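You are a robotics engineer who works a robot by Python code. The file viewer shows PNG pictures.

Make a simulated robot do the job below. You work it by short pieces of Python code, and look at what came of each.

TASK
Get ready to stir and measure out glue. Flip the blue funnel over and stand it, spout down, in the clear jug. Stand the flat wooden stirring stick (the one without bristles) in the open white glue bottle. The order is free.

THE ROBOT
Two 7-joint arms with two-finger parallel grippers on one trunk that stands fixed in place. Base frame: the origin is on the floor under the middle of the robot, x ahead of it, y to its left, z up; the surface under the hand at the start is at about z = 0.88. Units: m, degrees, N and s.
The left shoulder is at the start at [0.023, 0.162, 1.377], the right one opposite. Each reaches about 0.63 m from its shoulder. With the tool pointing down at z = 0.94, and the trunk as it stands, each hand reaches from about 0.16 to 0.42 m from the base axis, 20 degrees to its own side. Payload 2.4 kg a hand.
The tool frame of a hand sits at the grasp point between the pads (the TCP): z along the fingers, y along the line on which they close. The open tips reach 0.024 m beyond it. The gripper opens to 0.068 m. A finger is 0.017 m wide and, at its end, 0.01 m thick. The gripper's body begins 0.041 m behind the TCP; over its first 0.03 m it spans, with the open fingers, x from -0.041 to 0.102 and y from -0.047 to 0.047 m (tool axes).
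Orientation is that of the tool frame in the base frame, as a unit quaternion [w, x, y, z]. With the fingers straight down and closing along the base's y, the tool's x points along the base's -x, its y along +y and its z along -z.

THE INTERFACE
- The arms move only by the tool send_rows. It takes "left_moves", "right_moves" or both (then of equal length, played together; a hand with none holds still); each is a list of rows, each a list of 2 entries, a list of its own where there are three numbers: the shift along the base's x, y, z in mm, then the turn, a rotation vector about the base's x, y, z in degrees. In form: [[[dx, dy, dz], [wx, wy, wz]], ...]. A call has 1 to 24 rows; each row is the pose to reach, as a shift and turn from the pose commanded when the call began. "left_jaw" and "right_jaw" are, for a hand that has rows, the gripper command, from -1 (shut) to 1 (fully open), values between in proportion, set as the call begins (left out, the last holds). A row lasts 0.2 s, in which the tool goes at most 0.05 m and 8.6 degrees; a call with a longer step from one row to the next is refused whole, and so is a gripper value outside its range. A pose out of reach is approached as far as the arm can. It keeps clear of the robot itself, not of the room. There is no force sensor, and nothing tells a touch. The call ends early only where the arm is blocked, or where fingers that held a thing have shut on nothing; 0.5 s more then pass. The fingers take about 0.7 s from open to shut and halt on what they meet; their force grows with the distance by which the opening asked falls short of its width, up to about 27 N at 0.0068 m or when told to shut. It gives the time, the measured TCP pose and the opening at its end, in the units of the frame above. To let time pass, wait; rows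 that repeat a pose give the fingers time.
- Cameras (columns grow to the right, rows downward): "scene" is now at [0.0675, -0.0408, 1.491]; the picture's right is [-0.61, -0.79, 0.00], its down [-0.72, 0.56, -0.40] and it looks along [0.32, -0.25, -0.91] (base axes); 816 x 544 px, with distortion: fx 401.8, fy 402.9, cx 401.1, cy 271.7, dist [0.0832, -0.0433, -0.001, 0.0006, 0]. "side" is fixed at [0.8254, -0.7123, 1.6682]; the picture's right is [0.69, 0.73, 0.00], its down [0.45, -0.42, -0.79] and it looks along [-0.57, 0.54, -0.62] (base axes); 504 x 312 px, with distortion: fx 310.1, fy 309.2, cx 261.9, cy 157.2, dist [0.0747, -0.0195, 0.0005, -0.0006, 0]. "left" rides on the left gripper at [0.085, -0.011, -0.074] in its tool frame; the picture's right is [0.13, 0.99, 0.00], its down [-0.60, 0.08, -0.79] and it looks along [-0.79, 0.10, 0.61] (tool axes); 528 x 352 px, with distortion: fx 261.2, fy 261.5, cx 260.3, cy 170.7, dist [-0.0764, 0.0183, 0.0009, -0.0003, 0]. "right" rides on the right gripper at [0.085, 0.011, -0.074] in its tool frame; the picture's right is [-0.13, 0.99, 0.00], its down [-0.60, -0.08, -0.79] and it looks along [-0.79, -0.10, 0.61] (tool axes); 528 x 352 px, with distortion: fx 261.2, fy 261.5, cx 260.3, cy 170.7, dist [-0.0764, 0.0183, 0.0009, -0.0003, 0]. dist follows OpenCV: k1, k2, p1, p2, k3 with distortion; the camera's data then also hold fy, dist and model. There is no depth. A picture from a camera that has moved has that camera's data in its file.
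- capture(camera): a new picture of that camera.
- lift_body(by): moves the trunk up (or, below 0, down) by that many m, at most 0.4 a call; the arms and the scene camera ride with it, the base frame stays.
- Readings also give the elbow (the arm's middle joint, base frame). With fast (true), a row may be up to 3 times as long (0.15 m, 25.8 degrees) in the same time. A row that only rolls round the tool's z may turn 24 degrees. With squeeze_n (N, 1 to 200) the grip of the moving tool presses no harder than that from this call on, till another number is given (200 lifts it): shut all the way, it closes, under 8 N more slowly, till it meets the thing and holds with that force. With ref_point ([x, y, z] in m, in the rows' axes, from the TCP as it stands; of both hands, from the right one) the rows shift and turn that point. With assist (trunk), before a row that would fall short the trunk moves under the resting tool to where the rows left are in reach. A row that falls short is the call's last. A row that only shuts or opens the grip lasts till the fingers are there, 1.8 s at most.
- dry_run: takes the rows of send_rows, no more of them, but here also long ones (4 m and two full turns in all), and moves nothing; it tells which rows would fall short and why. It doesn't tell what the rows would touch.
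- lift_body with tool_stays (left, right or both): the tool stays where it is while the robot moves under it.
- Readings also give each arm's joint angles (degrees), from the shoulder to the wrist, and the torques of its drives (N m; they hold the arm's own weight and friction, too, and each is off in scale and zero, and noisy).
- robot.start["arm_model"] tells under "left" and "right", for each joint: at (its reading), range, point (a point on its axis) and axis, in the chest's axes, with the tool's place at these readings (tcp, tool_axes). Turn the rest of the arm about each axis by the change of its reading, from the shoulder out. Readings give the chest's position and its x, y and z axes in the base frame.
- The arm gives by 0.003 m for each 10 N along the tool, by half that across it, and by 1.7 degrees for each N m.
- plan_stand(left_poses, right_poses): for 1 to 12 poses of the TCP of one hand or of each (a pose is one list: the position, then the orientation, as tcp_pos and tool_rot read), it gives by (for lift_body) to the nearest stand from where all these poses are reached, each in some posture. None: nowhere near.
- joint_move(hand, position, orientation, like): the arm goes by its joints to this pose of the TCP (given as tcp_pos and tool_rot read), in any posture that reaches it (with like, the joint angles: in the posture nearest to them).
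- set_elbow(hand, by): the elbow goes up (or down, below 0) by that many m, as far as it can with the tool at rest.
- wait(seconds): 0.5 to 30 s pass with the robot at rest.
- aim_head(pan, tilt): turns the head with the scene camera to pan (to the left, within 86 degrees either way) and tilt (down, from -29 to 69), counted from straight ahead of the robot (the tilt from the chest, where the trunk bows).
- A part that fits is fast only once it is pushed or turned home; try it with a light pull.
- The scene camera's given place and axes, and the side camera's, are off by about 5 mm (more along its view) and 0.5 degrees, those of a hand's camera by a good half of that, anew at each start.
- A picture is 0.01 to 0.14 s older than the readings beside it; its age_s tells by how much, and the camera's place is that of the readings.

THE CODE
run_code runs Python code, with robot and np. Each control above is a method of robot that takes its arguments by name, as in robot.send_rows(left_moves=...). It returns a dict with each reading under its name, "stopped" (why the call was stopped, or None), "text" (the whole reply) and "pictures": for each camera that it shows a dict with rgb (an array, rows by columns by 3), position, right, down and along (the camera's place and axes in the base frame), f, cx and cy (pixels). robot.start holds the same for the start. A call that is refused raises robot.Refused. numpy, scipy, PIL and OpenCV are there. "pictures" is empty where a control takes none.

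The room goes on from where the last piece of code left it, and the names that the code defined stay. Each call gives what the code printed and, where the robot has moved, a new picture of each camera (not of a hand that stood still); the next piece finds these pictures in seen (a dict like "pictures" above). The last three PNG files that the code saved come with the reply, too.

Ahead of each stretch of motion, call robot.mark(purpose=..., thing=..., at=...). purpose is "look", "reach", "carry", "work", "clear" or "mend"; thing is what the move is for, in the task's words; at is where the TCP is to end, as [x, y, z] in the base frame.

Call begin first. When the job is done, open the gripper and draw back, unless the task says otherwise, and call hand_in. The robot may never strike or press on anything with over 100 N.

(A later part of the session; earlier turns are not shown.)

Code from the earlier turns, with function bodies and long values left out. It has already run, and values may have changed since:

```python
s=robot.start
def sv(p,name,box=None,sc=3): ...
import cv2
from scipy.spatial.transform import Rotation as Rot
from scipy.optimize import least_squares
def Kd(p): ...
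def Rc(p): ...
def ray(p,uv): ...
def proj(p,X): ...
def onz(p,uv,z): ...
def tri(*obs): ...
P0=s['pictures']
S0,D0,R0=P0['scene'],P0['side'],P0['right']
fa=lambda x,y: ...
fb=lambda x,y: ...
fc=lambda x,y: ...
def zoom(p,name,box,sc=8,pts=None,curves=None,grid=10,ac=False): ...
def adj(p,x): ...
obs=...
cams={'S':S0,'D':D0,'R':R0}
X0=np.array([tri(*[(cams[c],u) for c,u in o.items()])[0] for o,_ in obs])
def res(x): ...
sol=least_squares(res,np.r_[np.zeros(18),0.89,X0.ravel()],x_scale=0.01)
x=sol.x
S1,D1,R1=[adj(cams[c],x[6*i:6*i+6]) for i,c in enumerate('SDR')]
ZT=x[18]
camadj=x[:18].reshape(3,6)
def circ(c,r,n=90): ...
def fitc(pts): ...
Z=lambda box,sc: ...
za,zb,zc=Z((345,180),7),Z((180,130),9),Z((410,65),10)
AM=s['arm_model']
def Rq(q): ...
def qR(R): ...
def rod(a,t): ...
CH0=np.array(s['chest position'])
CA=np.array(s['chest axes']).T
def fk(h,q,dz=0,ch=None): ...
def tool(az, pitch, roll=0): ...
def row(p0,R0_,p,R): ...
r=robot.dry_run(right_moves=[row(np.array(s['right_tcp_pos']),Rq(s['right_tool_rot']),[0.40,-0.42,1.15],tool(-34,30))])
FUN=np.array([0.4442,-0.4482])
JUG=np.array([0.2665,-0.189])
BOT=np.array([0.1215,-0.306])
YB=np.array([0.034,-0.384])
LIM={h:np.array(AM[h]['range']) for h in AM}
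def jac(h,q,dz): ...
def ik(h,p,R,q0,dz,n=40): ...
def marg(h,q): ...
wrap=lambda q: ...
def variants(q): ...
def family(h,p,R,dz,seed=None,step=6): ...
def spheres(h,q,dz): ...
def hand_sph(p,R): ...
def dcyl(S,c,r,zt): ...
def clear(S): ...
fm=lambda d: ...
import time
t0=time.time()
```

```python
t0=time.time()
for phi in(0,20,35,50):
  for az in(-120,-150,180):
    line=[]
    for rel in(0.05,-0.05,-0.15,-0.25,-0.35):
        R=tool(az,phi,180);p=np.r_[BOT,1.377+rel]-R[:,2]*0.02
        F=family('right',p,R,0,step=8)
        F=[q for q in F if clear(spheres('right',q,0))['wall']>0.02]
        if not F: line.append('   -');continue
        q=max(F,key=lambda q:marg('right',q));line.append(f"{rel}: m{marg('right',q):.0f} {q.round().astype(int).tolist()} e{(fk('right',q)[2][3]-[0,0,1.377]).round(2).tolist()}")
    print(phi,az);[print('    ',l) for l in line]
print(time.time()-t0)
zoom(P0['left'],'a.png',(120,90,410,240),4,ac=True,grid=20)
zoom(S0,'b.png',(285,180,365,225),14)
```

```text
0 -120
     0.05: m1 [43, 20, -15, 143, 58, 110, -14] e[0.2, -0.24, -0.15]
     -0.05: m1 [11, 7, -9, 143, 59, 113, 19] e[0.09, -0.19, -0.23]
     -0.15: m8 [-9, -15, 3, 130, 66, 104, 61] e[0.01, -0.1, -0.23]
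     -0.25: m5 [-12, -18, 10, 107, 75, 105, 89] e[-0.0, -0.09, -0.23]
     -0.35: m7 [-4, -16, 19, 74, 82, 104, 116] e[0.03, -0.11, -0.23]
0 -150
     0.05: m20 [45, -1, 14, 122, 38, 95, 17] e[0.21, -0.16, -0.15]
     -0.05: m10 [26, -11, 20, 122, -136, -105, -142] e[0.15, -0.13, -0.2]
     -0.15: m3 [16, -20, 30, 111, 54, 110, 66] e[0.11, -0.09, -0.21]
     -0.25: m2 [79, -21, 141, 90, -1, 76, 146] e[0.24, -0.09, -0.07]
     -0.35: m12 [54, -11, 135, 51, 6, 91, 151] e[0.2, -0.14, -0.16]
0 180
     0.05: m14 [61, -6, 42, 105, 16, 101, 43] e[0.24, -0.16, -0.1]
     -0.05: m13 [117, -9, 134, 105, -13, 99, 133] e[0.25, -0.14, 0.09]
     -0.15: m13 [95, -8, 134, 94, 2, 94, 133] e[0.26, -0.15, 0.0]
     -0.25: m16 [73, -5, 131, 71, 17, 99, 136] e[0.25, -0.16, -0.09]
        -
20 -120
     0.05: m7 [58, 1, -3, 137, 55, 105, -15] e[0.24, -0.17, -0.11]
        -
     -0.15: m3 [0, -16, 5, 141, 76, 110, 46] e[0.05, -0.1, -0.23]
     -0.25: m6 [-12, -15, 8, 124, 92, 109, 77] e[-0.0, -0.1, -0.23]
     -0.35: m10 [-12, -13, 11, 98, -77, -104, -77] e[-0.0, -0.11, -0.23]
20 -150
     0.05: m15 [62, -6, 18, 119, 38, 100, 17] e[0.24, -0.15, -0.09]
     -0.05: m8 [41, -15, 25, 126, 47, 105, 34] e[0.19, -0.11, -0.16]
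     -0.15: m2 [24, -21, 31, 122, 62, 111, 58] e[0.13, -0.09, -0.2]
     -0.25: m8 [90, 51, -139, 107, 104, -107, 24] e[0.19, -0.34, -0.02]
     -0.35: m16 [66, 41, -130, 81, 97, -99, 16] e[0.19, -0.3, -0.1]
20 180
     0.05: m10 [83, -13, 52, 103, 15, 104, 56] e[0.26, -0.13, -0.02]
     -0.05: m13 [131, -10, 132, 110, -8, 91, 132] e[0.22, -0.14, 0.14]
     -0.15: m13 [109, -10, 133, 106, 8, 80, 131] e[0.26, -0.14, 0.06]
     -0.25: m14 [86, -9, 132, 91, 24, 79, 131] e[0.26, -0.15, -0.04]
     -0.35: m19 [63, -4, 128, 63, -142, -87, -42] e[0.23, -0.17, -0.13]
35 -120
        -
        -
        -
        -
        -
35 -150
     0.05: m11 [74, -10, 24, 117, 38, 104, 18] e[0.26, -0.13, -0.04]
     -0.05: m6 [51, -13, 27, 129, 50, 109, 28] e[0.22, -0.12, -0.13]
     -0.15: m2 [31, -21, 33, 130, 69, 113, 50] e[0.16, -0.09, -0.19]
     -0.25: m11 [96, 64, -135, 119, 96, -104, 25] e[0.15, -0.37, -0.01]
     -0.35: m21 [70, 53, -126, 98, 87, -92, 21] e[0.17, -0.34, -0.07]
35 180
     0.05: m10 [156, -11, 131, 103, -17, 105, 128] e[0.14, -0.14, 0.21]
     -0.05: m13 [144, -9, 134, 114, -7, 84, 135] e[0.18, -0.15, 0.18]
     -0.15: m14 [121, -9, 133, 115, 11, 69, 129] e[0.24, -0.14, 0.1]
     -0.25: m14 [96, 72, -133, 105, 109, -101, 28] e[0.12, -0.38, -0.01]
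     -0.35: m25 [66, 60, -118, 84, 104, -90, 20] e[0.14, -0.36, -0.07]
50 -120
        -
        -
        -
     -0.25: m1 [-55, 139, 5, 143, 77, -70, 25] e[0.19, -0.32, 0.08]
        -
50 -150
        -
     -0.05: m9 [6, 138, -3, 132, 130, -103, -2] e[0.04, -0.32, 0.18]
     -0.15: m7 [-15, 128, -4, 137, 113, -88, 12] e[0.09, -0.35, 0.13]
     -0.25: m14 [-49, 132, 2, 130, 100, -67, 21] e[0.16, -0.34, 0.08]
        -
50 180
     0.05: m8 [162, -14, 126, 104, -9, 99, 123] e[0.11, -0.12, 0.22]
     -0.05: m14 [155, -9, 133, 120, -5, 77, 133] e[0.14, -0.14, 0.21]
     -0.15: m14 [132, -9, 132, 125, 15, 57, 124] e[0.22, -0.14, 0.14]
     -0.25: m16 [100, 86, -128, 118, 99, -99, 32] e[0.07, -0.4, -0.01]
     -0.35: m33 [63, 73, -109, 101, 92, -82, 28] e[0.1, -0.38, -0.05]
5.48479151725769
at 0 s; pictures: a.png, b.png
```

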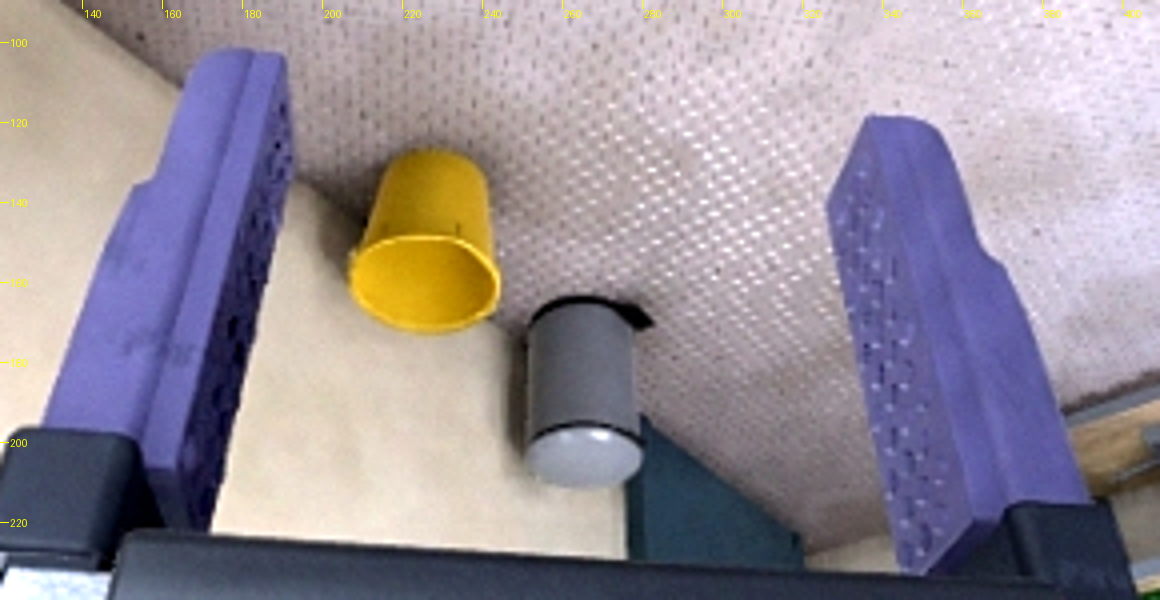

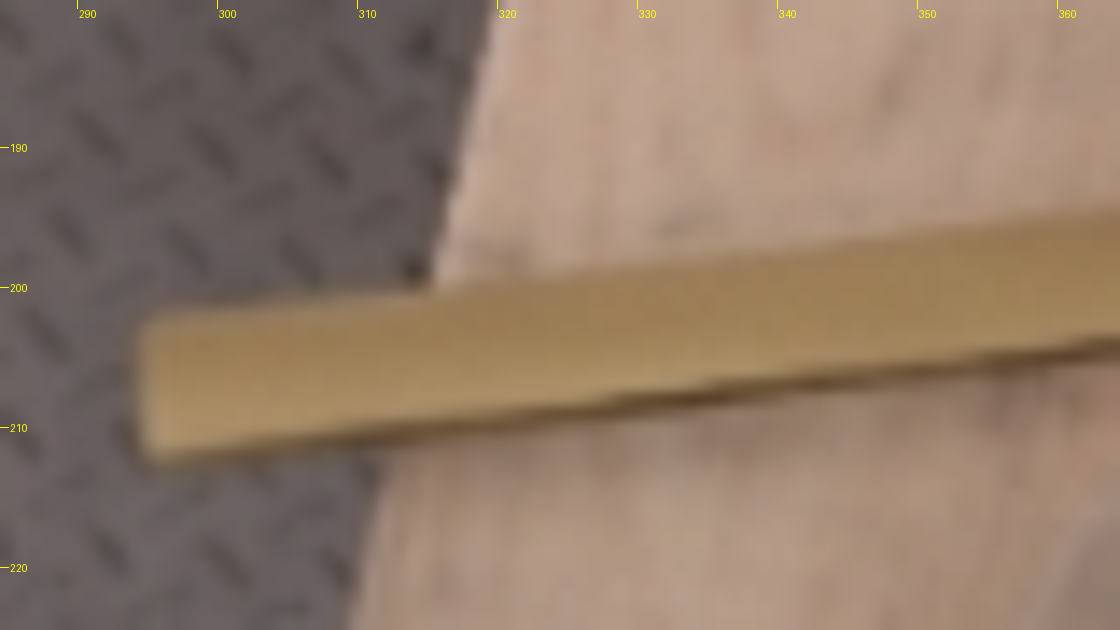

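```python
def dself(S,dz):
    c=CH0+[0.005,0,dz-0.1];hb=np.array([.095,.1,.17]);d=np.abs(S[:,:3]-c)-hb
    a=np.linalg.norm(np.maximum(d,0),axis=1)-S[:,3]
    b=np.linalg.norm(S[:,:3]-(CH0+[0.01,0,dz+.14]),axis=1)-.11-S[:,3]
    return min(a[4:].min(),b[4:].min())
t0=time.time()
rels=(0.1,0.0,-0.1,-0.18,-0.26,-0.34,-0.42)
for h,phis,azs in(('right',(0,15,30,45),(-180,-165,-150,-90,-60,-30,0,30,90,120,150)),('left',(0,20,40),(-130,-115,-100))):
 print(h,rels)
 for phi in phis:
  for az in azs:
    line=[]
    for rel in rels:
        R=tool(az,phi,180);p=np.r_[BOT,1.377+rel]-R[:,2]*0.02
        F=family(h,p,R,0,step=8)
        F=sorted(F,key=lambda q:-marg(h,q));ok=None
        for q in F:
            S=spheres(h,q,0)
            if clear(S)['wall']>0.02 and dself(S,0)>0.0: ok=q;break
        line.append('  -' if ok is None else f"{marg(h,ok):3.0f}")
    print(phi,az,' '.join(line))
print(time.time()-t0)
```

```text
right (0.1, 0.0, -0.1, -0.18, -0.26, -0.34, -0.42)
0 -180  19  11  13  14  15   -   -
0 -165  22  14   6   7  10  13   -
0 -150  24  15   -   -   3  10   -
0 -90   -   -   -   -   -   5  13
0 -60   -   -   -   -   -  25  30
0 -30   -   -   -   -  13  23  33
0 0   1   -   1   7  16  26  28
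0 30  20  15  20  23  21  26   -
0 90   6   1   3   8   4   -   -
0 120   -   -   -   -   -   -   -
0 150   2   -   2   4   -   -   -
15 -180  12  13  13  13  15  20   -
15 -165  16  11   5   6   9  13   -
15 -150  18  12   -   -   6  13  16
15 -90   -   -   -   -   -   -  21
15 -60   -   -   -   -   -  22  32
15 -30   -   -   -   -   9  24  33
15 0   8   -   -   5  20  30  38
15 30  17  15  15  22  28  36  33
15 90   -   -   7  13  17  15   -
15 120   -   -   6   9  12   4   -
15 150   -   -  12  15  13   8   -
30 -180   8  13  14  13  14  22  26
30 -165  12   9   6   7  12  21  26
30 -150  13  10   0   2  11  18  25
30 -90   7   -   -   -   -   -   2
30 -60   0   -   -   -   -  11  29
30 -30   -   -   -   -   -  19  36
30 0   -   -   -   -  10  29  46
30 30   6  13  10  14  26  44  49
30 90   -   2  14  22  15  30  24
30 120   -   -  14  20  23  26   -
30 150   -   6  22  25  23  25   3
45 -180   6  12  14  13  17  29  37
45 -165   8   8   8   8  15  27  35
45 -150  10   8   3   3  13  25  33
45 -90   8   -   -   -   -   -   7
45 -60   5   -   -   -   -   6  15
45 -30   -   -   -   -   -   8  31
45 0   -   1   -   -   1  18  40
45 30   0  12   5   6  15  27  52
45 90   -   6  19  30  24  23  41
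45 120   -   8  23  30  25  41  42
45 150   -  14  24  24  23  36  42
left (0.1, 0.0, -0.1, -0.18, -0.26, -0.34, -0.42)
0 -130   4   4   4   1   -   -   -
0 -115  10   9  10  10   -   -   -
0 -100  12   -   -   -   -   -   -
20 -130   -   2   2   1   -   -   -
20 -115   8   7   7   8   6   -   -
20 -100   9   8   7  10   7   -   -
40 -130   -   -   -   -   -   -   -
40 -115   -   0   -   -   -   -   -
40 -100   -   2   -   -   1   -   -
28.517481565475464
at 0 s; pictures: none, as the robot has not moved
```

```python
dz=-0.07
for pit in(25,):
  Rg=tool(-40,pit,180)
  for nm,p in(('grasp',np.r_[FUN,.985]),('pre',np.r_[FUN,.985]+[0,0,.075]-Rg[:,2]*0.03)):
    F=[q for q in family('right',p,Rg,dz,step=16) if q[5]<0 and q[1]<90]
    F=sorted(F,key=lambda q:q[2]);last=-999;print(nm,p)
    for q in F:
        if q[2]-last>20: print(pit,q.round(),fk('right',q,dz)[2][3].round(3),fm(clear(spheres('right',q,dz))));last=q[2]
qs=np.array(s['right_joint angles'])
qe,e=ik('right',p,Rg,[85,55,-130,80,10,-40,-45],dz);print(qe,e)
for t in np.linspace(0,1,11):
    q=qs+t*(qe-qs);pp,RR,pts,_=fk('right',q,dz);print(round(t,1),pp.round(3),RR[:,2].round(2),RR[:,0].round(2),pts[3].round(3),fm(clear(spheres('right',q,dz))))
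```

```text
grasp [ 0.4442 -0.4482  0.985 ]
25 [  72.   42. -143.   51.    3.  -39.  -28.] [ 0.195 -0.312  1.228] {'bot': 70, 'yb': 145, 'jug': 59, 'wall': 235, 'tab': 83}
25 [  65.   47. -122.   51.   -3.  -39.  -40.] [ 0.18  -0.323  1.217] {'bot': 58, 'yb': 126, 'jug': 59, 'wall': 228, 'tab': 83}
25 [  56.   49. -101.   51.   -8.  -38.  -51.] [ 0.165 -0.328  1.204] {'bot': 44, 'yb': 106, 'jug': 59, 'wall': 215, 'tab': 83}
25 [ 46.  49. -79.  51. -14. -36. -63.] [ 0.152 -0.328  1.188] {'bot': 27, 'yb': 86, 'jug': 57, 'wall': 205, 'tab': 83}
25 [ 37.  47. -58.  51. -18. -35. -74.] [ 0.142 -0.323  1.171] {'bot': 9, 'yb': 68, 'jug': 55, 'wall': 201, 'tab': 83}
25 [ 30.  42. -36.  51. -23. -32. -88.] [ 0.133 -0.311  1.153] {'bot': -8, 'yb': 55, 'jug': 51, 'wall': 204, 'tab': 83}
25 [  25.   34.  -13.   51.  -27.  -27. -106.] [ 0.13  -0.291  1.133] {'bot': -26, 'yb': 52, 'jug': 43, 'wall': 216, 'tab': 83}
25 [  24.   24.    8.   51.  -29.  -23. -127.] [ 0.135 -0.265  1.119] {'bot': -25, 'yb': 67, 'jug': 31, 'wall': 233, 'tab': 83}
25 [  28.   15.   29.   51.  -24.  -18. -154.] [ 0.148 -0.238  1.115] {'bot': 1, 'yb': 94, 'jug': 21, 'wall': 238, 'tab': 83}
25 [ 34.   7.  50.  51. -10. -14. 167.] [ 0.168 -0.213  1.121] {'bot': 24, 'yb': 126, 'jug': 16, 'wall': 245, 'tab': 83}
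25 [ 43.   3.  72.  51.  11. -15. 124.] [ 0.19  -0.198  1.137] {'bot': 46, 'yb': 153, 'jug': 19, 'wall': 250, 'tab': 83}
25 [ 52.   1.  92.  51.  24. -18.  89.] [ 0.21  -0.194  1.158] {'bot': 64, 'yb': 170, 'jug': 26, 'wall': 253, 'tab': 83}
25 [ 61.   3. 113.  51.  29. -22.  62.] [ 0.226 -0.201  1.182] {'bot': 78, 'yb': 179, 'jug': 35, 'wall': 255, 'tab': 83}
25 [ 69.   9. 134.  51.  28. -27.  40.] [ 0.235 -0.217  1.205] {'bot': 86, 'yb': 182, 'jug': 44, 'wall': 254, 'tab': 83}
pre [ 0.4234 -0.4307  1.0727]
[  92.6836   63.51   -135.1994   86.8535    4.8708  -52.6757  -53.4504] 0
0.0 [ 0.216 -0.302  1.329] [ 0. -0. -1.] [-1.  0. -0.] [ 0.002 -0.349  1.457] {'bot': 210, 'yb': 239, 'jug': 303, 'wall': 84, 'tab': 398}
0.1 [ 0.227 -0.359  1.297] [ 0.08 -0.04 -1.  ] [-1.    0.01 -0.08] [-0.006 -0.368  1.428] {'bot': 204, 'yb': 233, 'jug': 299, 'wall': 65, 'tab': 393}
0.2 [ 0.233 -0.407  1.255] [ 0.11 -0.1  -0.99] [-0.99 -0.02 -0.11] [-0.007 -0.383  1.398] {'bot': 180, 'yb': 208, 'jug': 285, 'wall': 54, 'tab': 386}
0.3 [ 0.24  -0.442  1.207] [ 0.12 -0.18 -0.98] [-0.99 -0.12 -0.1 ] [-0.001 -0.394  1.367] {'bot': 150, 'yb': 164, 'jug': 253, 'wall': 50, 'tab': 346}
0.4 [ 0.249 -0.465  1.16 ] [ 0.11 -0.27 -0.96] [-0.96 -0.26 -0.04] [ 0.011 -0.401  1.34 ] {'bot': 137, 'yb': 133, 'jug': 219, 'wall': 54, 'tab': 299}
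0.5 [ 0.265 -0.476  1.118] [ 0.11 -0.37 -0.92] [-0.89 -0.45  0.07] [ 0.029 -0.403  1.316] {'bot': 139, 'yb': 125, 'jug': 188, 'wall': 65, 'tab': 254}
0.6 [ 0.287 -0.479  1.085] [ 0.15 -0.48 -0.87] [-0.75 -0.63  0.22] [ 0.051 -0.402  1.298] {'bot': 127, 'yb': 142, 'jug': 164, 'wall': 81, 'tab': 212}
0.7 [ 0.316 -0.475  1.065] [ 0.24 -0.58 -0.78] [-0.51 -0.76  0.4 ] [ 0.075 -0.397  1.286] {'bot': 106, 'yb': 138, 'jug': 144, 'wall': 102, 'tab': 181}
0.8 [ 0.351 -0.465  1.057] [ 0.37 -0.64 -0.67] [-0.22 -0.77  0.61] [ 0.1   -0.389  1.282] {'bot': 94, 'yb': 137, 'jug': 126, 'wall': 125, 'tab': 164}
0.9 [ 0.388 -0.45   1.06 ] [ 0.53 -0.65 -0.55] [ 0.08 -0.6   0.79] [ 0.125 -0.38   1.284] {'bot': 92, 'yb': 144, 'jug': 103, 'wall': 149, 'tab': 160}
1.0 [ 0.423 -0.431  1.073] [ 0.69 -0.58 -0.42] [ 0.32 -0.27  0.91] [ 0.148 -0.368  1.293] {'bot': 98, 'yb': 157, 'jug': 92, 'wall': 173, 'tab': 171}
at 0 s; pictures: none, as the robot has not moved
```

```python
for u in((221,133),(218,143)):
    X=onz(D1,u,0);print('wall foot',X,(X[0]+X[1])/2**.5)
def show(r):
    for k,v in r.items():
        if k not in('pictures','text','chest axes','arm_model'): print(k,v)
robot.mark(purpose='reach',thing='blue funnel',at=[0.444,-0.448,0.985])
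st=robot.lift_body(by=-0.11);show(st)
```

```text
wall foot [-1.2635  0.7134  0.    ] -0.38891625176093064
wall foot [-1.1498  0.5919  0.    ] -0.3944772958836773
stopped None
time 1.9
left_tcp_pos [0.3856, -0.0273, 1.3125]
left_tool_rot [-0.001, 0.0, 1.0, 0.001]
left_grip_width 0.0682
left_joint angles [119.8, -6.7, -80.3, 37.6, -76.9, 115.1, -130.4]
left_joint torques [8.89, 1.58, 2.78, -0.02, -0.03, -0.01, -0.07]
left_elbow [0.2371, 0.1079, 1.3798]
right_tcp_pos [0.219, -0.3044, 1.287]
right_tool_rot [-0.001, 0.0, 1.0, 0.001]
right_grip_width 0.068
right_joint angles [21.5, 119.3, 7.9, 112.7, 127.7, -103.3, 24.2]
right_joint torques [1.94, 4.47, 2.41, -1.61, 0.02, 0.06, -0.06]
right_elbow [0.015, -0.3718, 1.3883]
trunk travel left (down, up) [-0.479, 0.37]
chest position [0.0134, -0.0035, 1.2673]
head pan, tilt [-37.9, 65.9]
at 2 s; pictures: scene, right, left, side
```

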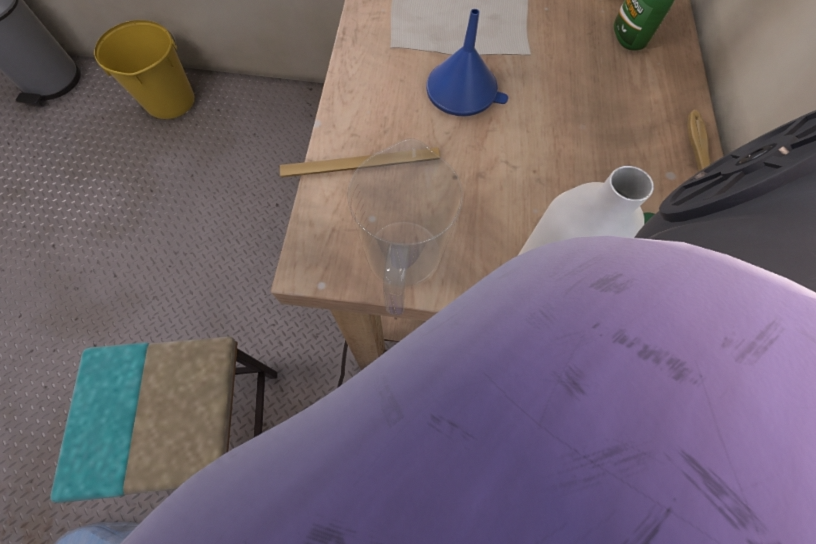

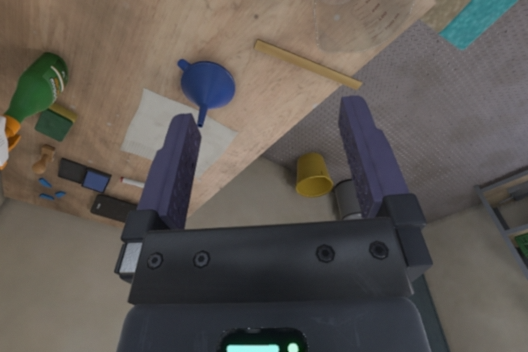

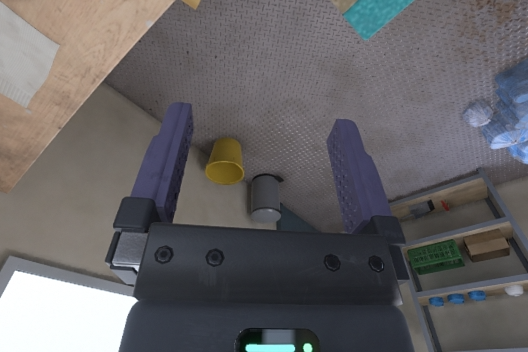

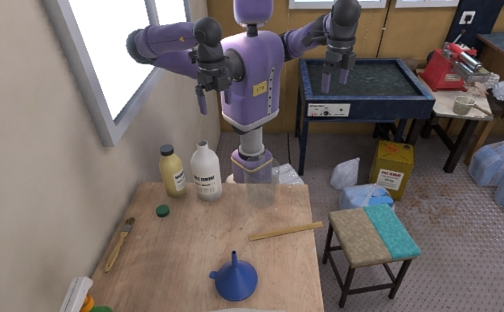

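```python
print(st['chest axes'])
def upd(r):
    global st,CH0,CA
    st=r;CH0=np.array(r['chest position']);CA=np.array(r['chest axes']).T
upd(st)
for h in AM: print(fk(h,st[h+'_joint angles'])[0]-st[h+'_tcp_pos'])
P1=dict(seen);S2=adj(P1['scene'],camadj[0]);R2=adj(P1['right'],camadj[2])
print({k:v for k,v in P1['scene'].items() if k!='rgb'})
cur=[circ(np.r_[BOT,1.103],.015,30),circ(np.r_[JUG,1.026],.0587,50),circ(np.r_[FUN,ZT],.0566,40),circ(np.r_[FUN,1.0087],.0057,8)]
zoom(S2,'a.png',(560,150,680,245),9,curves=cur)
zoom(S2,'b.png',(335,0,525,300),4,curves=cur,ac=True,grid=20)
zoom(R2,'c.png',(160,0,430,140),5,curves=cur,ac=True,grid=20)
```

```text
[[0.9993, 0.0001, -0.0387], [0.0, 1.0, 0.0023], [0.0387, -0.0023, 0.9992]]
[-0.004   0.0019  0.001 ]
[-0.0047  0.0023  0.0027]
{'position': array([ 0.0748, -0.0406,  1.3811]), 'right': array([-0.6137, -0.7895,  0.0003]), 'down': array([-0.7221,  0.5612, -0.4045]), 'along': array([ 0.3192, -0.2484, -0.9145]), 'f': 401.8, 'cx': 401.1, 'cy': 271.7, 'fy': 402.9, 'dist': array([ 0.0832, -0.0433, -0.001 ,  0.0006,  0.    ]), 'model': 'radial', 'age_s': 0.022}
at 2 s; pictures: a.png, b.png, c.png
```

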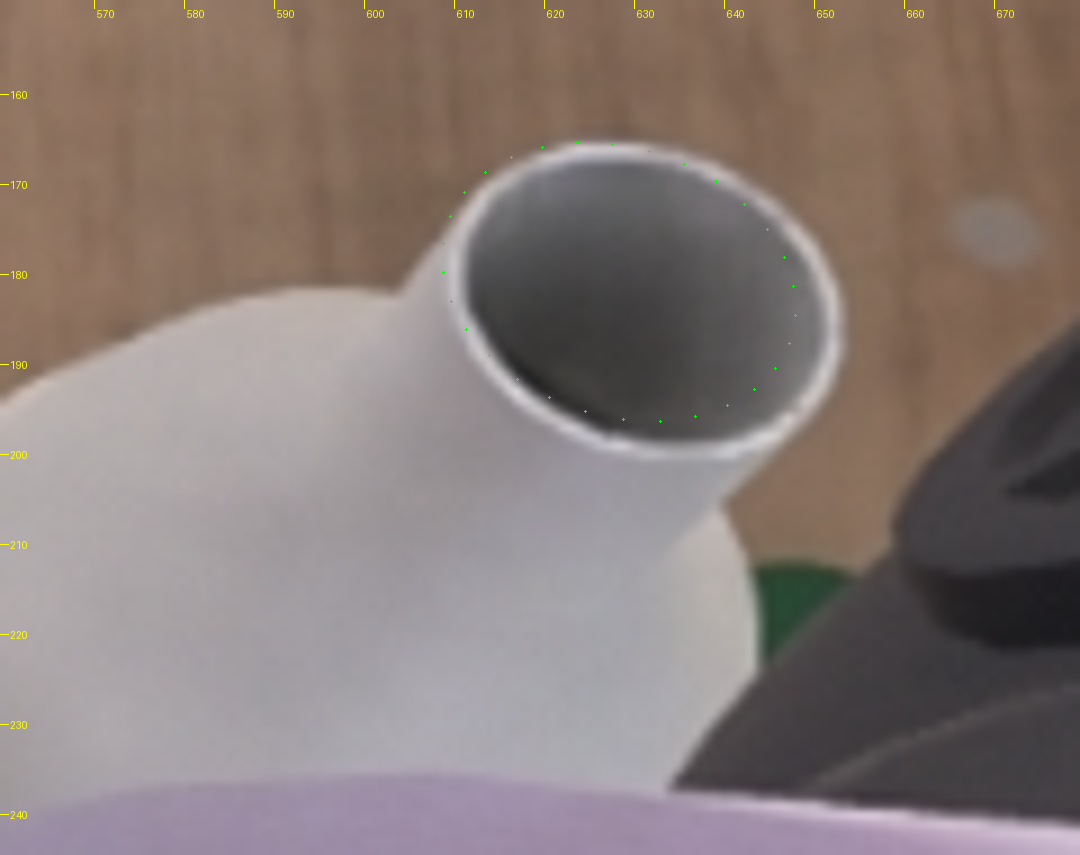

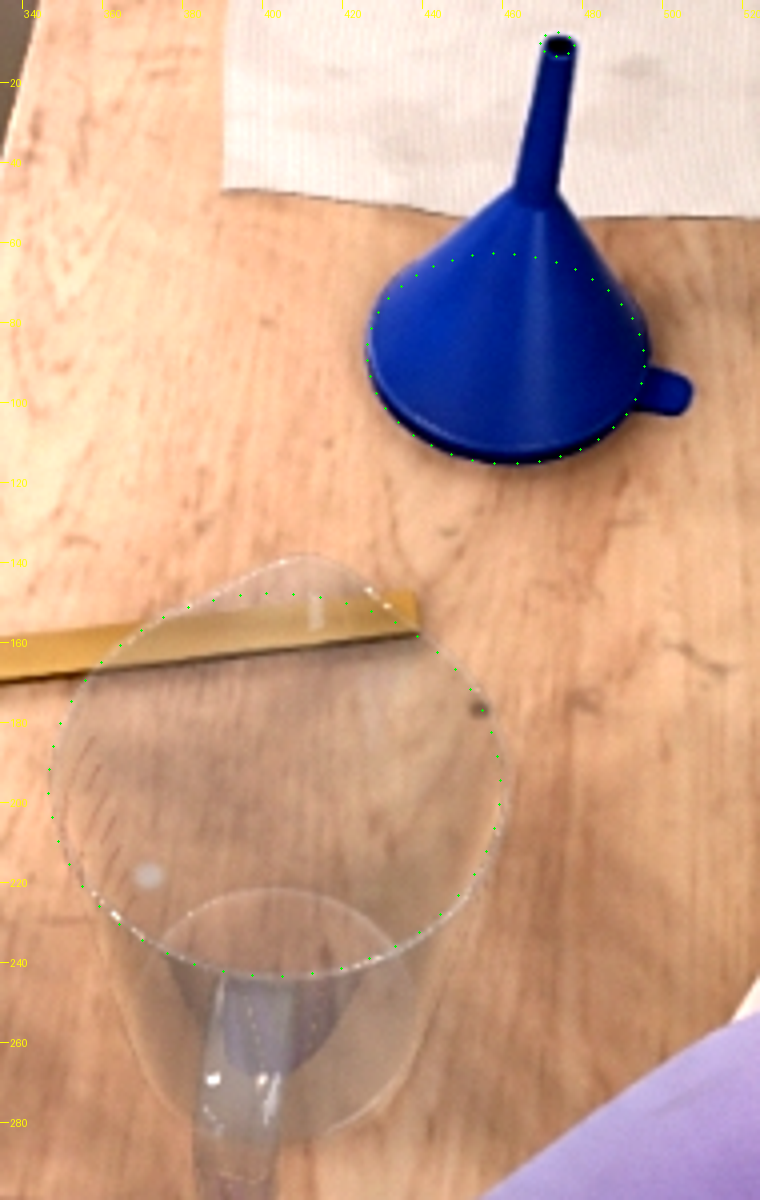

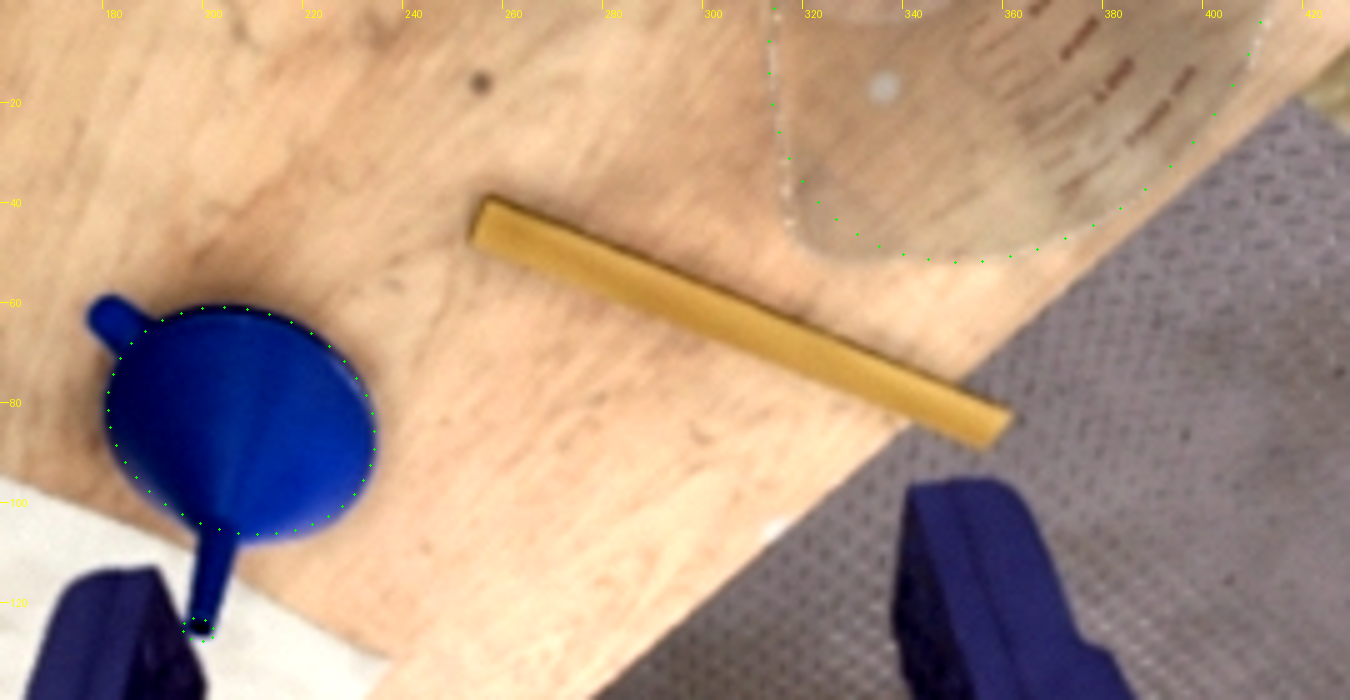

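```python
print('mouth',tri((S2,(631.2,182.8)),(D1,zb(198,117))))
Rg=tool(-40,25,180);pg=np.r_[FUN,.982]
ppre=pg-0.055*Rg[:,2]+[0,0,0.035]
qs=np.array(st['right_joint angles'])
qe,e=ik('right',ppre,Rg,[95,65,-130,90,10,-50,-50],0);print(ppre,qe,e)
for t in np.linspace(0,1,11):
    q=qs+t*(qe-qs);pp,RR,pts,_=fk('right',q,0);print(round(t,1),pp.round(3),RR[:,2].round(2),RR[:,0].round(2),pts[3].round(3),fm(clear(spheres('right',q,0))))
```

```text
mouth (array([ 0.1191, -0.3063,  1.1021]), [np.float64(0.7), np.float64(0.7)])
[ 0.406  -0.4162  1.0402] [  95.8374   68.8471 -134.3789   97.3425    3.2235  -59.0289  -56.0877] 0
0.0 [ 0.214 -0.302  1.29 ] [ 0. -0. -1.] [-1.  0. -0.] [ 0.013 -0.369  1.389] {'bot': 167, 'yb': 198, 'jug': 261, 'wall': 77, 'tab': 353}
0.1 [ 0.23  -0.348  1.256] [ 0.07 -0.04 -1.  ] [-1.   -0.01 -0.07] [ 0.009 -0.382  1.364] {'bot': 163, 'yb': 189, 'jug': 257, 'wall': 66, 'tab': 348}
0.2 [ 0.243 -0.388  1.216] [ 0.1  -0.11 -0.99] [-0.99 -0.06 -0.09] [ 0.009 -0.391  1.339] {'bot': 141, 'yb': 178, 'jug': 241, 'wall': 59, 'tab': 343}
0.3 [ 0.254 -0.419  1.174] [ 0.1  -0.19 -0.98] [-0.98 -0.17 -0.07] [ 0.015 -0.398  1.314] {'bot': 115, 'yb': 140, 'jug': 210, 'wall': 59, 'tab': 314}
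0.4 [ 0.266 -0.439  1.133] [ 0.11 -0.29 -0.95] [-0.95 -0.32 -0.01] [ 0.026 -0.402  1.292] {'bot': 109, 'yb': 118, 'jug': 179, 'wall': 64, 'tab': 273}
0.5 [ 0.282 -0.451  1.097] [ 0.13 -0.4  -0.91] [-0.86 -0.49  0.1 ] [ 0.04  -0.403  1.273] {'bot': 117, 'yb': 119, 'jug': 153, 'wall': 73, 'tab': 230}
0.6 [ 0.302 -0.456  1.068] [ 0.18 -0.51 -0.84] [-0.71 -0.66  0.25] [ 0.058 -0.401  1.259] {'bot': 98, 'yb': 120, 'jug': 135, 'wall': 87, 'tab': 192}
0.7 [ 0.326 -0.454  1.049] [ 0.27 -0.6  -0.76] [-0.48 -0.76  0.43] [ 0.077 -0.398  1.25 ] {'bot': 80, 'yb': 110, 'jug': 116, 'wall': 103, 'tab': 163}
0.8 [ 0.353 -0.445  1.039] [ 0.4  -0.65 -0.65] [-0.2  -0.75  0.63] [ 0.097 -0.392  1.246] {'bot': 68, 'yb': 108, 'jug': 95, 'wall': 120, 'tab': 144}
0.9 [ 0.381 -0.432  1.037] [ 0.55 -0.65 -0.53] [ 0.09 -0.59  0.8 ] [ 0.116 -0.386  1.248] {'bot': 63, 'yb': 112, 'jug': 71, 'wall': 138, 'tab': 136}
1.0 [ 0.406 -0.416  1.04 ] [ 0.69 -0.58 -0.42] [ 0.32 -0.27  0.91] [ 0.133 -0.379  1.256] {'bot': 63, 'yb': 120, 'jug': 55, 'wall': 156, 'tab': 139}
at 2 s; pictures: none, as the robot has not moved
```

```python
BOT=np.array([0.1191,-0.3063])
robot.mark(purpose='reach',thing='blue funnel',at=pg.tolist())
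r=robot.joint_move(hand='right',position=ppre.tolist(),orientation=qR(Rg),like=qe.tolist());upd(r);show(r)
```

```text
stopped None
time 5.3
left_tcp_pos [0.386, -0.0287, 1.3112]
left_tool_rot [-0.001, 0.0, 1.0, 0.002]
left_grip_width 0.0682
left_joint angles [120.0, -6.9, -80.2, 37.3, -76.9, 115.3, -130.4]
left_joint torques [9.26, 1.53, 2.87, 0.05, 0.02, 0.05, -0.07]
left_elbow [0.2327, 0.1095, 1.3775]
right_tcp_pos [0.4076, -0.4176, 1.0386]
right_tool_rot [0.184, 0.792, -0.289, 0.506]
right_grip_width 0.068
right_joint angles [93.5, 70.9, -130.3, 99.0, 2.3, -60.0, -58.1]
right_joint torques [6.55, 0.0, 3.21, -0.03, -0.41, -0.35, -0.05]
right_elbow [0.1259, -0.3793, 1.2509]
trunk travel left (down, up) [-0.479, 0.37]
chest position [0.0146, -0.003, 1.2646]
head pan, tilt [-37.9, 65.9]
at 5 s; pictures: scene, right, side
```

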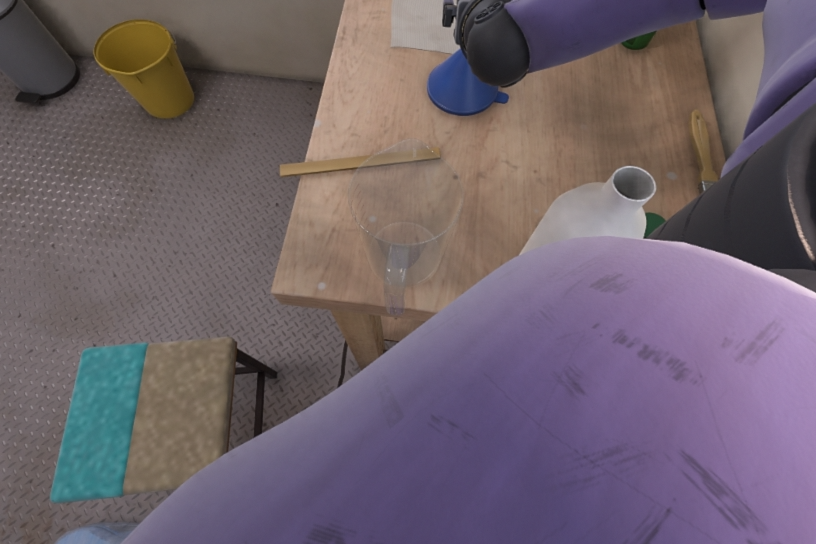

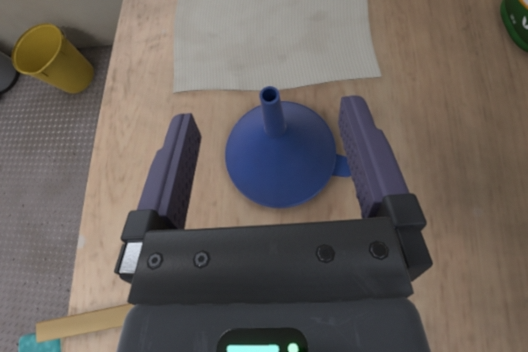

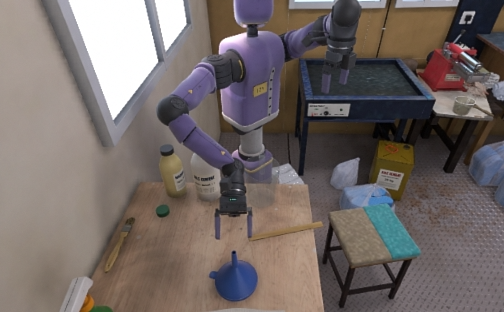

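```python
P2=dict(seen);st2=st;R3=P2['right']
def pose(h,r=None):
    r=r or st;return np.array(r[h+'_tcp_pos']),Rq(r[h+'_tool_rot'])
def tips(h,r=None):
    r=r or st;p,R=pose(h,r);w=r[h+'_grip_width']/2
    return np.array([p+R@[x,y,.024] for x in(-.0085,.0085) for y in(-w,w)])
p,R=pose('right');print(R.T@(R3['position']-p),R.T@R3['right'],R.T@R3['down'],R.T@R3['along'])
cur=[circ(np.r_[FUN,ZT],.0566,60),circ(np.r_[FUN,1.0087],.0057,12),circ(np.r_[FUN,.955],.0078,12)]
zoom(R3,'a.png',(165,75,385,225),6,curves=cur,pts=tips('right'),ac=True)
print(tri((R3,(269.3,94.6)),(S1,fa(568,235)),(D1,fb(695,569))))
```

```text
[ 0.0856  0.012  -0.0734] [-0.1289  0.9916  0.0011] [-0.6023 -0.0773 -0.7945] [-0.7877 -0.1031  0.6073]
(array([ 0.4424, -0.4491,  1.008 ]), [np.float64(3.3), np.float64(2.0), np.float64(1.4)])
at 5 s; pictures: a.png
```

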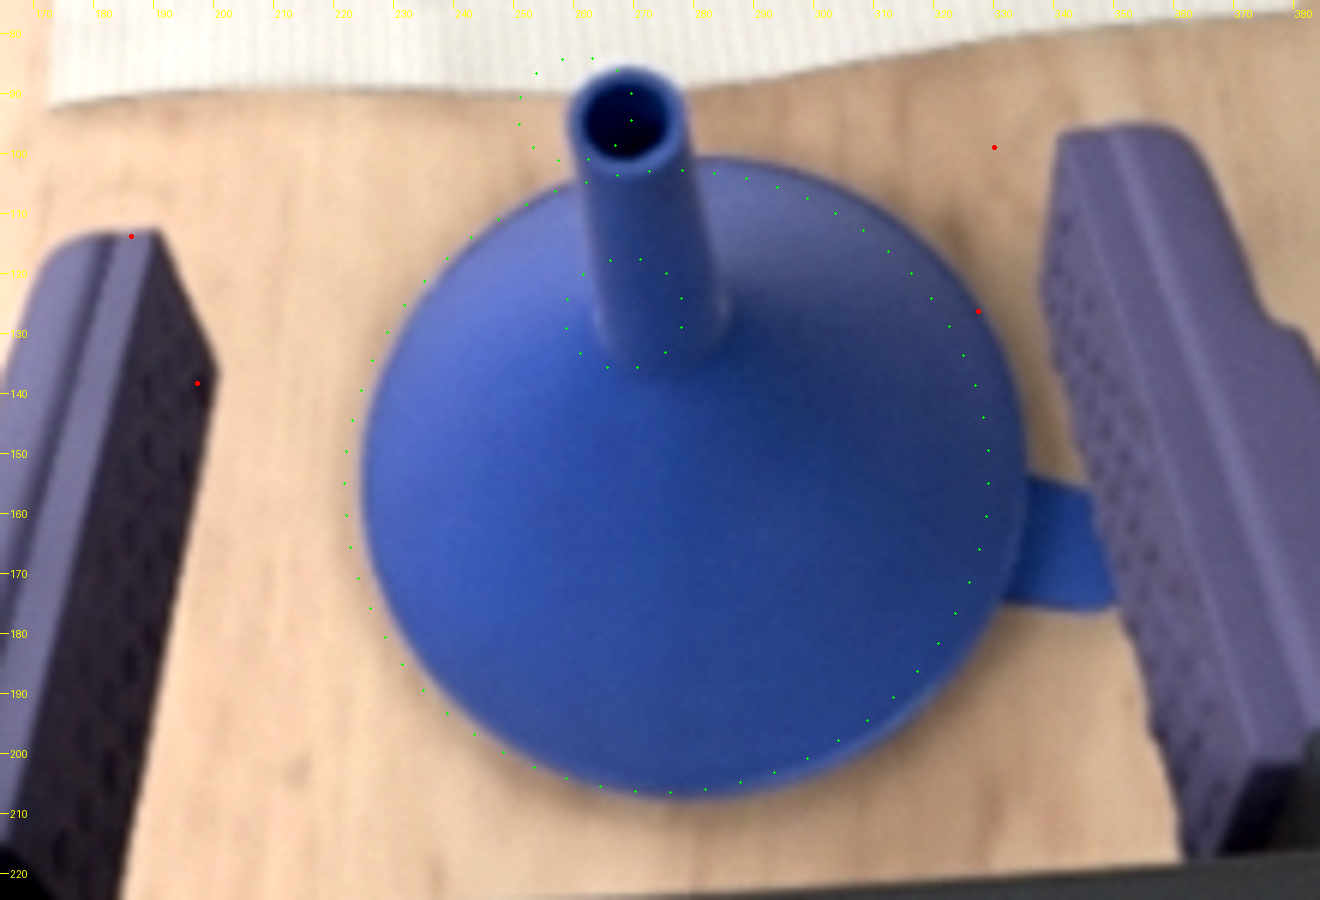

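```python
def cadj(p,x):
    M=Rc(p).T; return adj(p,np.r_[M@x[:3],M@x[3:]])
def patch(p,c,z,half=45,res=.001):
    g=np.arange(-half,half+1)*res;X,Y=np.meshgrid(g+c[0],g+c[1]);W=np.c_[X.ravel(),Y.ravel(),np.full(X.size,z)]
    if ((W-p['position'])@p['along']).min()<0.03: return None
    uv=proj(p,W).reshape(*X.shape,2).astype('float32');h,w=p['rgb'].shape[:2]
    if uv.min()<0 or uv[...,0].max()>w-1 or uv[...,1].max()>h-1: return None
    im=cv2.remap(np.asarray(p['rgb']).astype('float32').mean(2),uv[...,0],uv[...,1],cv2.INTER_CUBIC)
    return cv2.GaussianBlur(im,(0,0),1.5)-cv2.GaussianBlur(im,(0,0),7)
views=[('scene',P0['scene']),('scene',P1['scene']),('side',P0['side']),('right',P0['right']),('right',P1['right']),('right',P2['right']),('left',P0['left']),('left',P1['left'])]
CAL={c:np.zeros(6) for c in('scene','side','right','left')}
for c,i in(('scene',0),('side',1)):
    M=Rc(P0[c]);CAL[c]=np.r_[M@camadj[i][:3],M@camadj[i][3:]]
def matches():
    out=[];vs=[cadj(p,CAL[c]) for c,p in views]
    for u in np.arange(.27,1.05,.035):
      for v in np.arange(-.36,.2,.035):
        c=np.array([u+v,v-u])/2**.5
        if np.linalg.norm(c-FUN)<.1 or np.linalg.norm(c-[.355,-.755])<.16: continue
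        ref=patch(vs[0],c,ZT,22)
        if ref is None or ref.std()<0.6: continue
        o={0:proj(vs[0],np.r_[c,ZT])[0]}
        for i in range(1,len(vs)):
            im=patch(vs[i],c,ZT,34)
            if im is None: continue
            m=cv2.matchTemplate(im,ref,cv2.TM_CCOEFF_NORMED);_,mx,_,(a,b)=cv2.minMaxLoc(m)
            if mx<.8 or min(a,b)<1 or max(a,b)>23: continue
            H=np.array([[m[b,a+1]+m[b,a-1]-2*mx,(m[b+1,a+1]+m[b-1,a-1]-m[b+1,a-1]-m[b-1,a+1])/4],[0,m[b+1,a]+m[b-1,a]-2*mx]]);H[1,0]=H[0,1]
            if np.linalg.eigvalsh(H).max()>-0.015: continue
            d=np.array([a,b])-12-np.linalg.solve(H,[(m[b,a+1]-m[b,a-1])/2,(m[b+1,a]-m[b-1,a])/2])
            o[i]=proj(vs[i],np.r_[c+d*.001,ZT])[0]
        if len(o)>2: out.append((c,o))
    return out
t0=time.time();MT=matches();print(len(MT),[sum(i in o for _,o in MT) for i in range(len(views))],time.time()-t0)
zr=Z((165,75),6);zl=Z((120,90),4)
TIP={'right':np.array([zr(219,372),zr(1040,290),zr(160,229),zr(1058,131)]),'left':np.array([zl(295,165),zl(826,208),zl(285,54),zl(868,116)])}
def toolcam(h):
    sg=1 if h=='right' else -1;L=[]
    for P,r in((P0,s),):
        p,R=pose(h,r);q=dict(P[h]);q['position']=np.array([.085,sg*.011,-.074])
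        for k in('right','down','along'): q[k]=R.T@P[h][k]
        print(h,R.T@(P[h]['position']-p),q['right'],q['along'])
    return q
TC={h:toolcam(h) for h in AM}
names=('scene','side','right','left')
def bundle(MT,extra=None):
    idx=[[k for k,(_,o) in enumerate(MT) if i in o] for i in range(len(views))];uvs=[np.array([MT[k][1][i] for k in idx[i]]) for i in range(len(views))]
    def res(x):
        C={c:x[6*i:6*i+6] for i,c in enumerate(names)};zt,gap=x[24:26];r=[]
        for c in names:
            k=.6 if c in AM else 1;r+=list(C[c][:3]/(np.array([.003,.003,.005])*k))+list(C[c][3:]/np.radians(.35*k))
        r.append((gap-.068)/.002)
        for h in AM: r+=list((proj(cadj(TC[h],C[h]),[[a,b,.024] for a in(-.0085,.0085) for b in(-gap/2,gap/2)])-TIP[h]).ravel()/.8)
        acc=np.zeros((len(MT),2));wt=np.zeros(len(MT));G=[]
        for i,(c,p) in enumerate(views):
            e=x[26+6*i:32+6*i];r+=list(e[:3]/.0005)+list(e[3:]/np.radians(.07))
            if not idx[i]: G.append(None);continue
            q=cadj(p,C[c]+e);K,d=Kd(q);n=cv2.undistortPointsIter(uvs[i][:,None],K,d,None,None,(3,30,1e-9))[:,0];v=np.c_[n,np.ones(len(n))]@Rc(q)
            t=(zt-q['position'][2])/v[:,2];g=(q['position']+v*t[:,None])[:,:2];w=1/(0.3*t/q['f'])**2;G.append((g,w));acc[idx[i]]+=g*w[:,None];wt[idx[i]]+=w
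        acc/=wt[:,None]
        for i,gw in enumerate(G):
            if gw is not None:
                e=((gw[0]-acc[idx[i]])*np.sqrt(gw[1])[:,None]).ravel();r+=list(np.sign(e)*np.sqrt(2*np.log1p(e*e/2)))
        if extra: r+=list(extra(C))
        return np.array(r)
    sol=least_squares(res,np.r_[np.concatenate([CAL[c] for c in names]),ZT,.068,np.zeros(6*len(views))],x_scale=.003)
    sd=np.sqrt(np.diag(np.linalg.inv(sol.jac.T@sol.jac)));x=sol.x
    print(sol.cost,len(sol.fun));print(x[:24].reshape(4,6),x[24:26],sd[24:26]);return {c:x[6*i:6*i+6] for i,c in enumerate(names)},x[24]
CAL,ZT=bundle(MT);MT=matches();CAL,ZT=bundle(MT)
cam=lambda P,c:cadj(P[c],CAL[c])
print(tri((cam(P2,'right'),(269.1,94.7)),(cam(P0,'scene'),fa(568,235)),(cam(P0,'side'),fb(695,569))))
print(fitc([onz(cam(P2,'right'),zr(*u),ZT+.003) for u in[(361,480),(400,650),(520,760),(690,800),(880,750),(990,630),(1027,440),(980,290),(830,175),(720,156),(520,215),(410,330)]]))
```

```text
81 [81, 69, 56, 32, 42, 15, 11, 14] 6.247664451599121
left [ 0.0839 -0.0114 -0.075 ] [0.1298 0.9916 0.0011] [-0.7874  0.1024  0.6078]
right [ 0.0826  0.011  -0.0754] [-0.1304  0.9915  0.0007] [-0.7871 -0.1039  0.608 ]
40.20947102182682 729
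[[-0.0043 -0.0019  0.0029 -0.0121  0.0048  0.0011]
 [ 0.0005 -0.0009  0.001  -0.0059 -0.0025  0.002 ]
 [-0.0025  0.0006 -0.0005  0.0016 -0.001   0.0014]
 [-0.0012 -0.0019 -0.0034  0.0025 -0.0027 -0.0007]] [0.8825 0.071 ] [0.0014 0.0007]
39.416609651040545 731
[[-0.0041 -0.0016  0.0028 -0.0118  0.0045  0.0006]
 [ 0.0008 -0.0007  0.0008 -0.0056 -0.0028  0.0017]
 [-0.0025  0.0006 -0.0004  0.0016 -0.0011  0.0012]
 [-0.0012 -0.0019 -0.0034  0.0025 -0.0027 -0.0005]] [0.8825 0.071 ] [0.0014 0.0007]
(array([ 0.4416, -0.4488,  1.0078]), [np.float64(0.3), np.float64(0.4), np.float64(0.1)])
(array([ 0.4419, -0.4499,  0.0585]), np.float64(0.001355313692657241))
at 5 s; pictures: none, as the robot has not moved
```

```python
FUN=np.array([0.4417,-0.4492])
def campose(h,P):
    M=Rc(P[h]).T@Rc(TC[h]);return np.array(P[h]['position'])-M@TC[h]['position'],M
pc,Rn=campose('right',P2);print(pc,pose('right')[0],ppre)
def ease(n):
    t=np.arange(1,n+1)/n;return .5*t+.5*(3*t**2-2*t**3)
def lin(d,w=(0,0,0),n=4): return [[(np.array(d)*1000*t).tolist(),(np.array(w,float)*t).tolist()] for t in ease(n)]
pg=np.r_[FUN,.983];p0=(pc+pose('right')[0]+ppre)/3
robot.mark(purpose='reach',thing='blue funnel',at=pg.tolist())
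r=robot.send_rows(right_moves=lin(pg-p0,n=5),right_jaw=0.2);upd(r);show(r)
P3=r['pictures'];st3=r;print(P3.keys())
CMD={'right':(ppre+pg-p0,Rg)}
q=cadj(TC['right'],CAL['right']);q['rgb']=P3['right']['rgb']
zoom(q,'a.png',(170,90,390,260),5,pts=[[0,0,0],Rg.T@[0,0,.025]])
```

```text
[ 0.4074 -0.4189  1.0388] [ 0.4076 -0.4176  1.0386] [ 0.406  -0.4162  1.0402]
stopped None
time 7.5
left_tcp_pos [0.3861, -0.0287, 1.3111]
left_tool_rot [-0.001, 0.0, 1.0, 0.002]
left_grip_width 0.0682
left_joint angles [119.7, -6.4, -80.2, 38.3, -76.8, 115.0, -129.9]
left_joint torques [9.19, 1.67, 3.13, 0.1, 0.03, 0.03, -0.06]
left_elbow [0.2316, 0.112, 1.3795]
right_tcp_pos [0.4395, -0.4463, 0.9844]
right_tool_rot [0.184, 0.792, -0.288, 0.505]
right_grip_width 0.0411
right_joint angles [74.7, 59.2, -119.8, 71.6, -1.7, -46.5, -50.2]
right_joint torques [7.45, 1.71, 2.34, -0.91, -0.29, -0.5, -0.07]
right_elbow [0.1624, -0.3558, 1.2151]
right joints allow a turn about the tool's z of [360.0, -130.0]
trunk travel left (down, up) [-0.479, 0.37]
chest position [0.0151, -0.0026, 1.2667]
head pan, tilt [-37.9, 65.9]
dict_keys([])
Traceback (most recent call last):
  File "code16", line 14, in <module>
    q=cadj(TC['right'],CAL['right']);q['rgb']=P3['right']['rgb']
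                                              ~~^^^^^^^^^
KeyError: 'right'
at 7 s; pictures: scene, right, side
```

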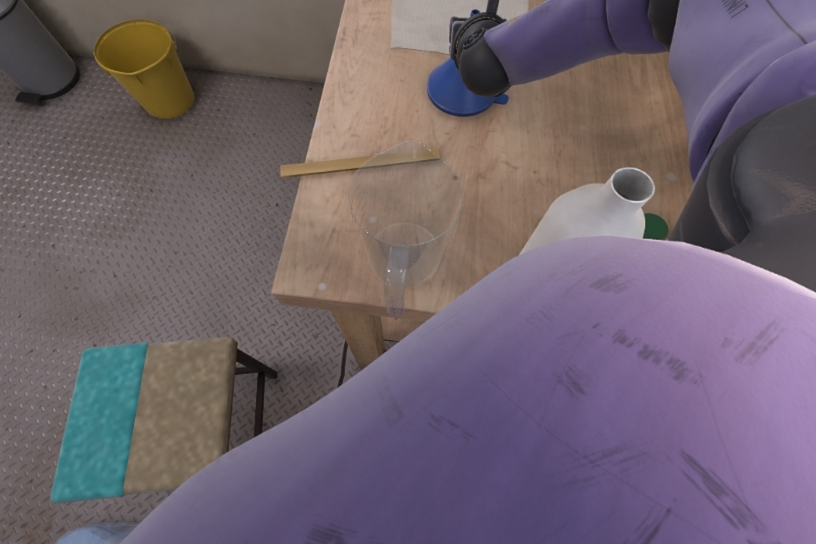

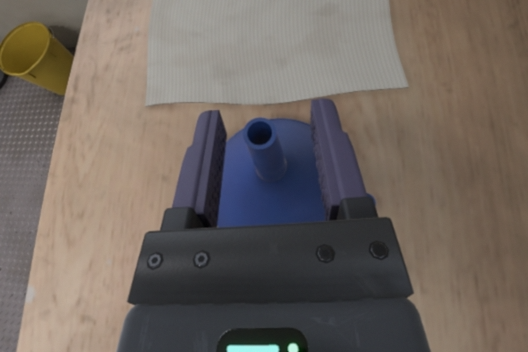

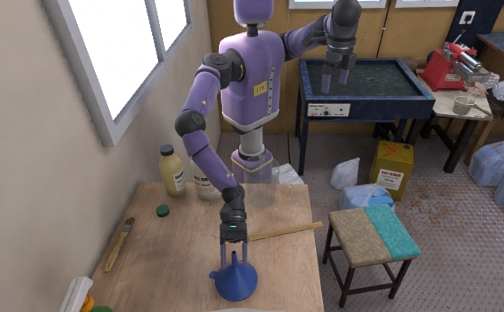

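```python
P3=dict(seen)
def track(h,q,poses,dz=0,sub=4):
    q=np.array(q,float);out=[]
    for p,R in poses:
        p0,R0_=fk(h,q,dz)[:2];w=Rot.from_matrix(R@R0_.T).as_rotvec()
        for t in np.arange(1,sub+1)/sub: q,e=ik(h,p0+t*(p-p0),Rot.from_rotvec(w*t).as_matrix()@R0_,q,dz)
        out.append(q.copy())
    return out
print(track('right',st2['right_joint angles'],[fk('right',st3['right_joint angles'])[:2]],sub=20)[-1])
def tcam(h,P):
    q=cadj(TC[h],CAL[h]);q['rgb']=P[h]['rgb'];return q
pc,Rn=campose('right',P3);print(pc,CMD['right'][0])
X,e=tri((cam(P3,'right'),(259.6,132.3)),(cam(P2,'right'),(269.1,94.7)),(cam(P0,'side'),fb(695,569)));print(X,e)
X=onz(cam(P3,'right'),(259.6,132.3),1.0078);print(X,Rn.T@(X-pc))
# tab outline
for c,us in((cam(P2,'right'),[zr(1028,472),zr(1090,490),zr(1003,603),zr(1095,612)]),(cam(P0,'scene'),[zc(708,718),zc(780,735),zc(805,775),zc(770,830),zc(675,818)])):
    for u in us:
        d=onz(c,u,ZT+.002)[:2]-FUN;print(round(np.linalg.norm(d),4),round(np.degrees(np.arctan2(d[1],d[0])),1))
zoom(tcam('right',P3),'a.png',(170,90,390,260),5,pts=[[0,0,0],Rg.T@[0,0,.025]])
```

```text
[  80.1744   57.2    -129.6077   71.5984   -0.3255  -46.5669  -44.9921]
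[ 0.4406 -0.4484  0.9866] [ 0.4407 -0.4478  0.984 ]
[ 0.4419 -0.4491  1.0084] [np.float64(0.5), np.float64(0.5), np.float64(0.2)]
[ 0.4426 -0.4495  1.0078] [ 0.0202 -0.0004 -0.0069]
0.0579 -135.4
0.0683 -138.0
0.058 -158.7
0.0725 -154.9
0.057 -135.5
0.0706 -137.4
0.0765 -143.9
0.0742 -154.9
0.0576 -160.2
at 7 s; pictures: a.png
```

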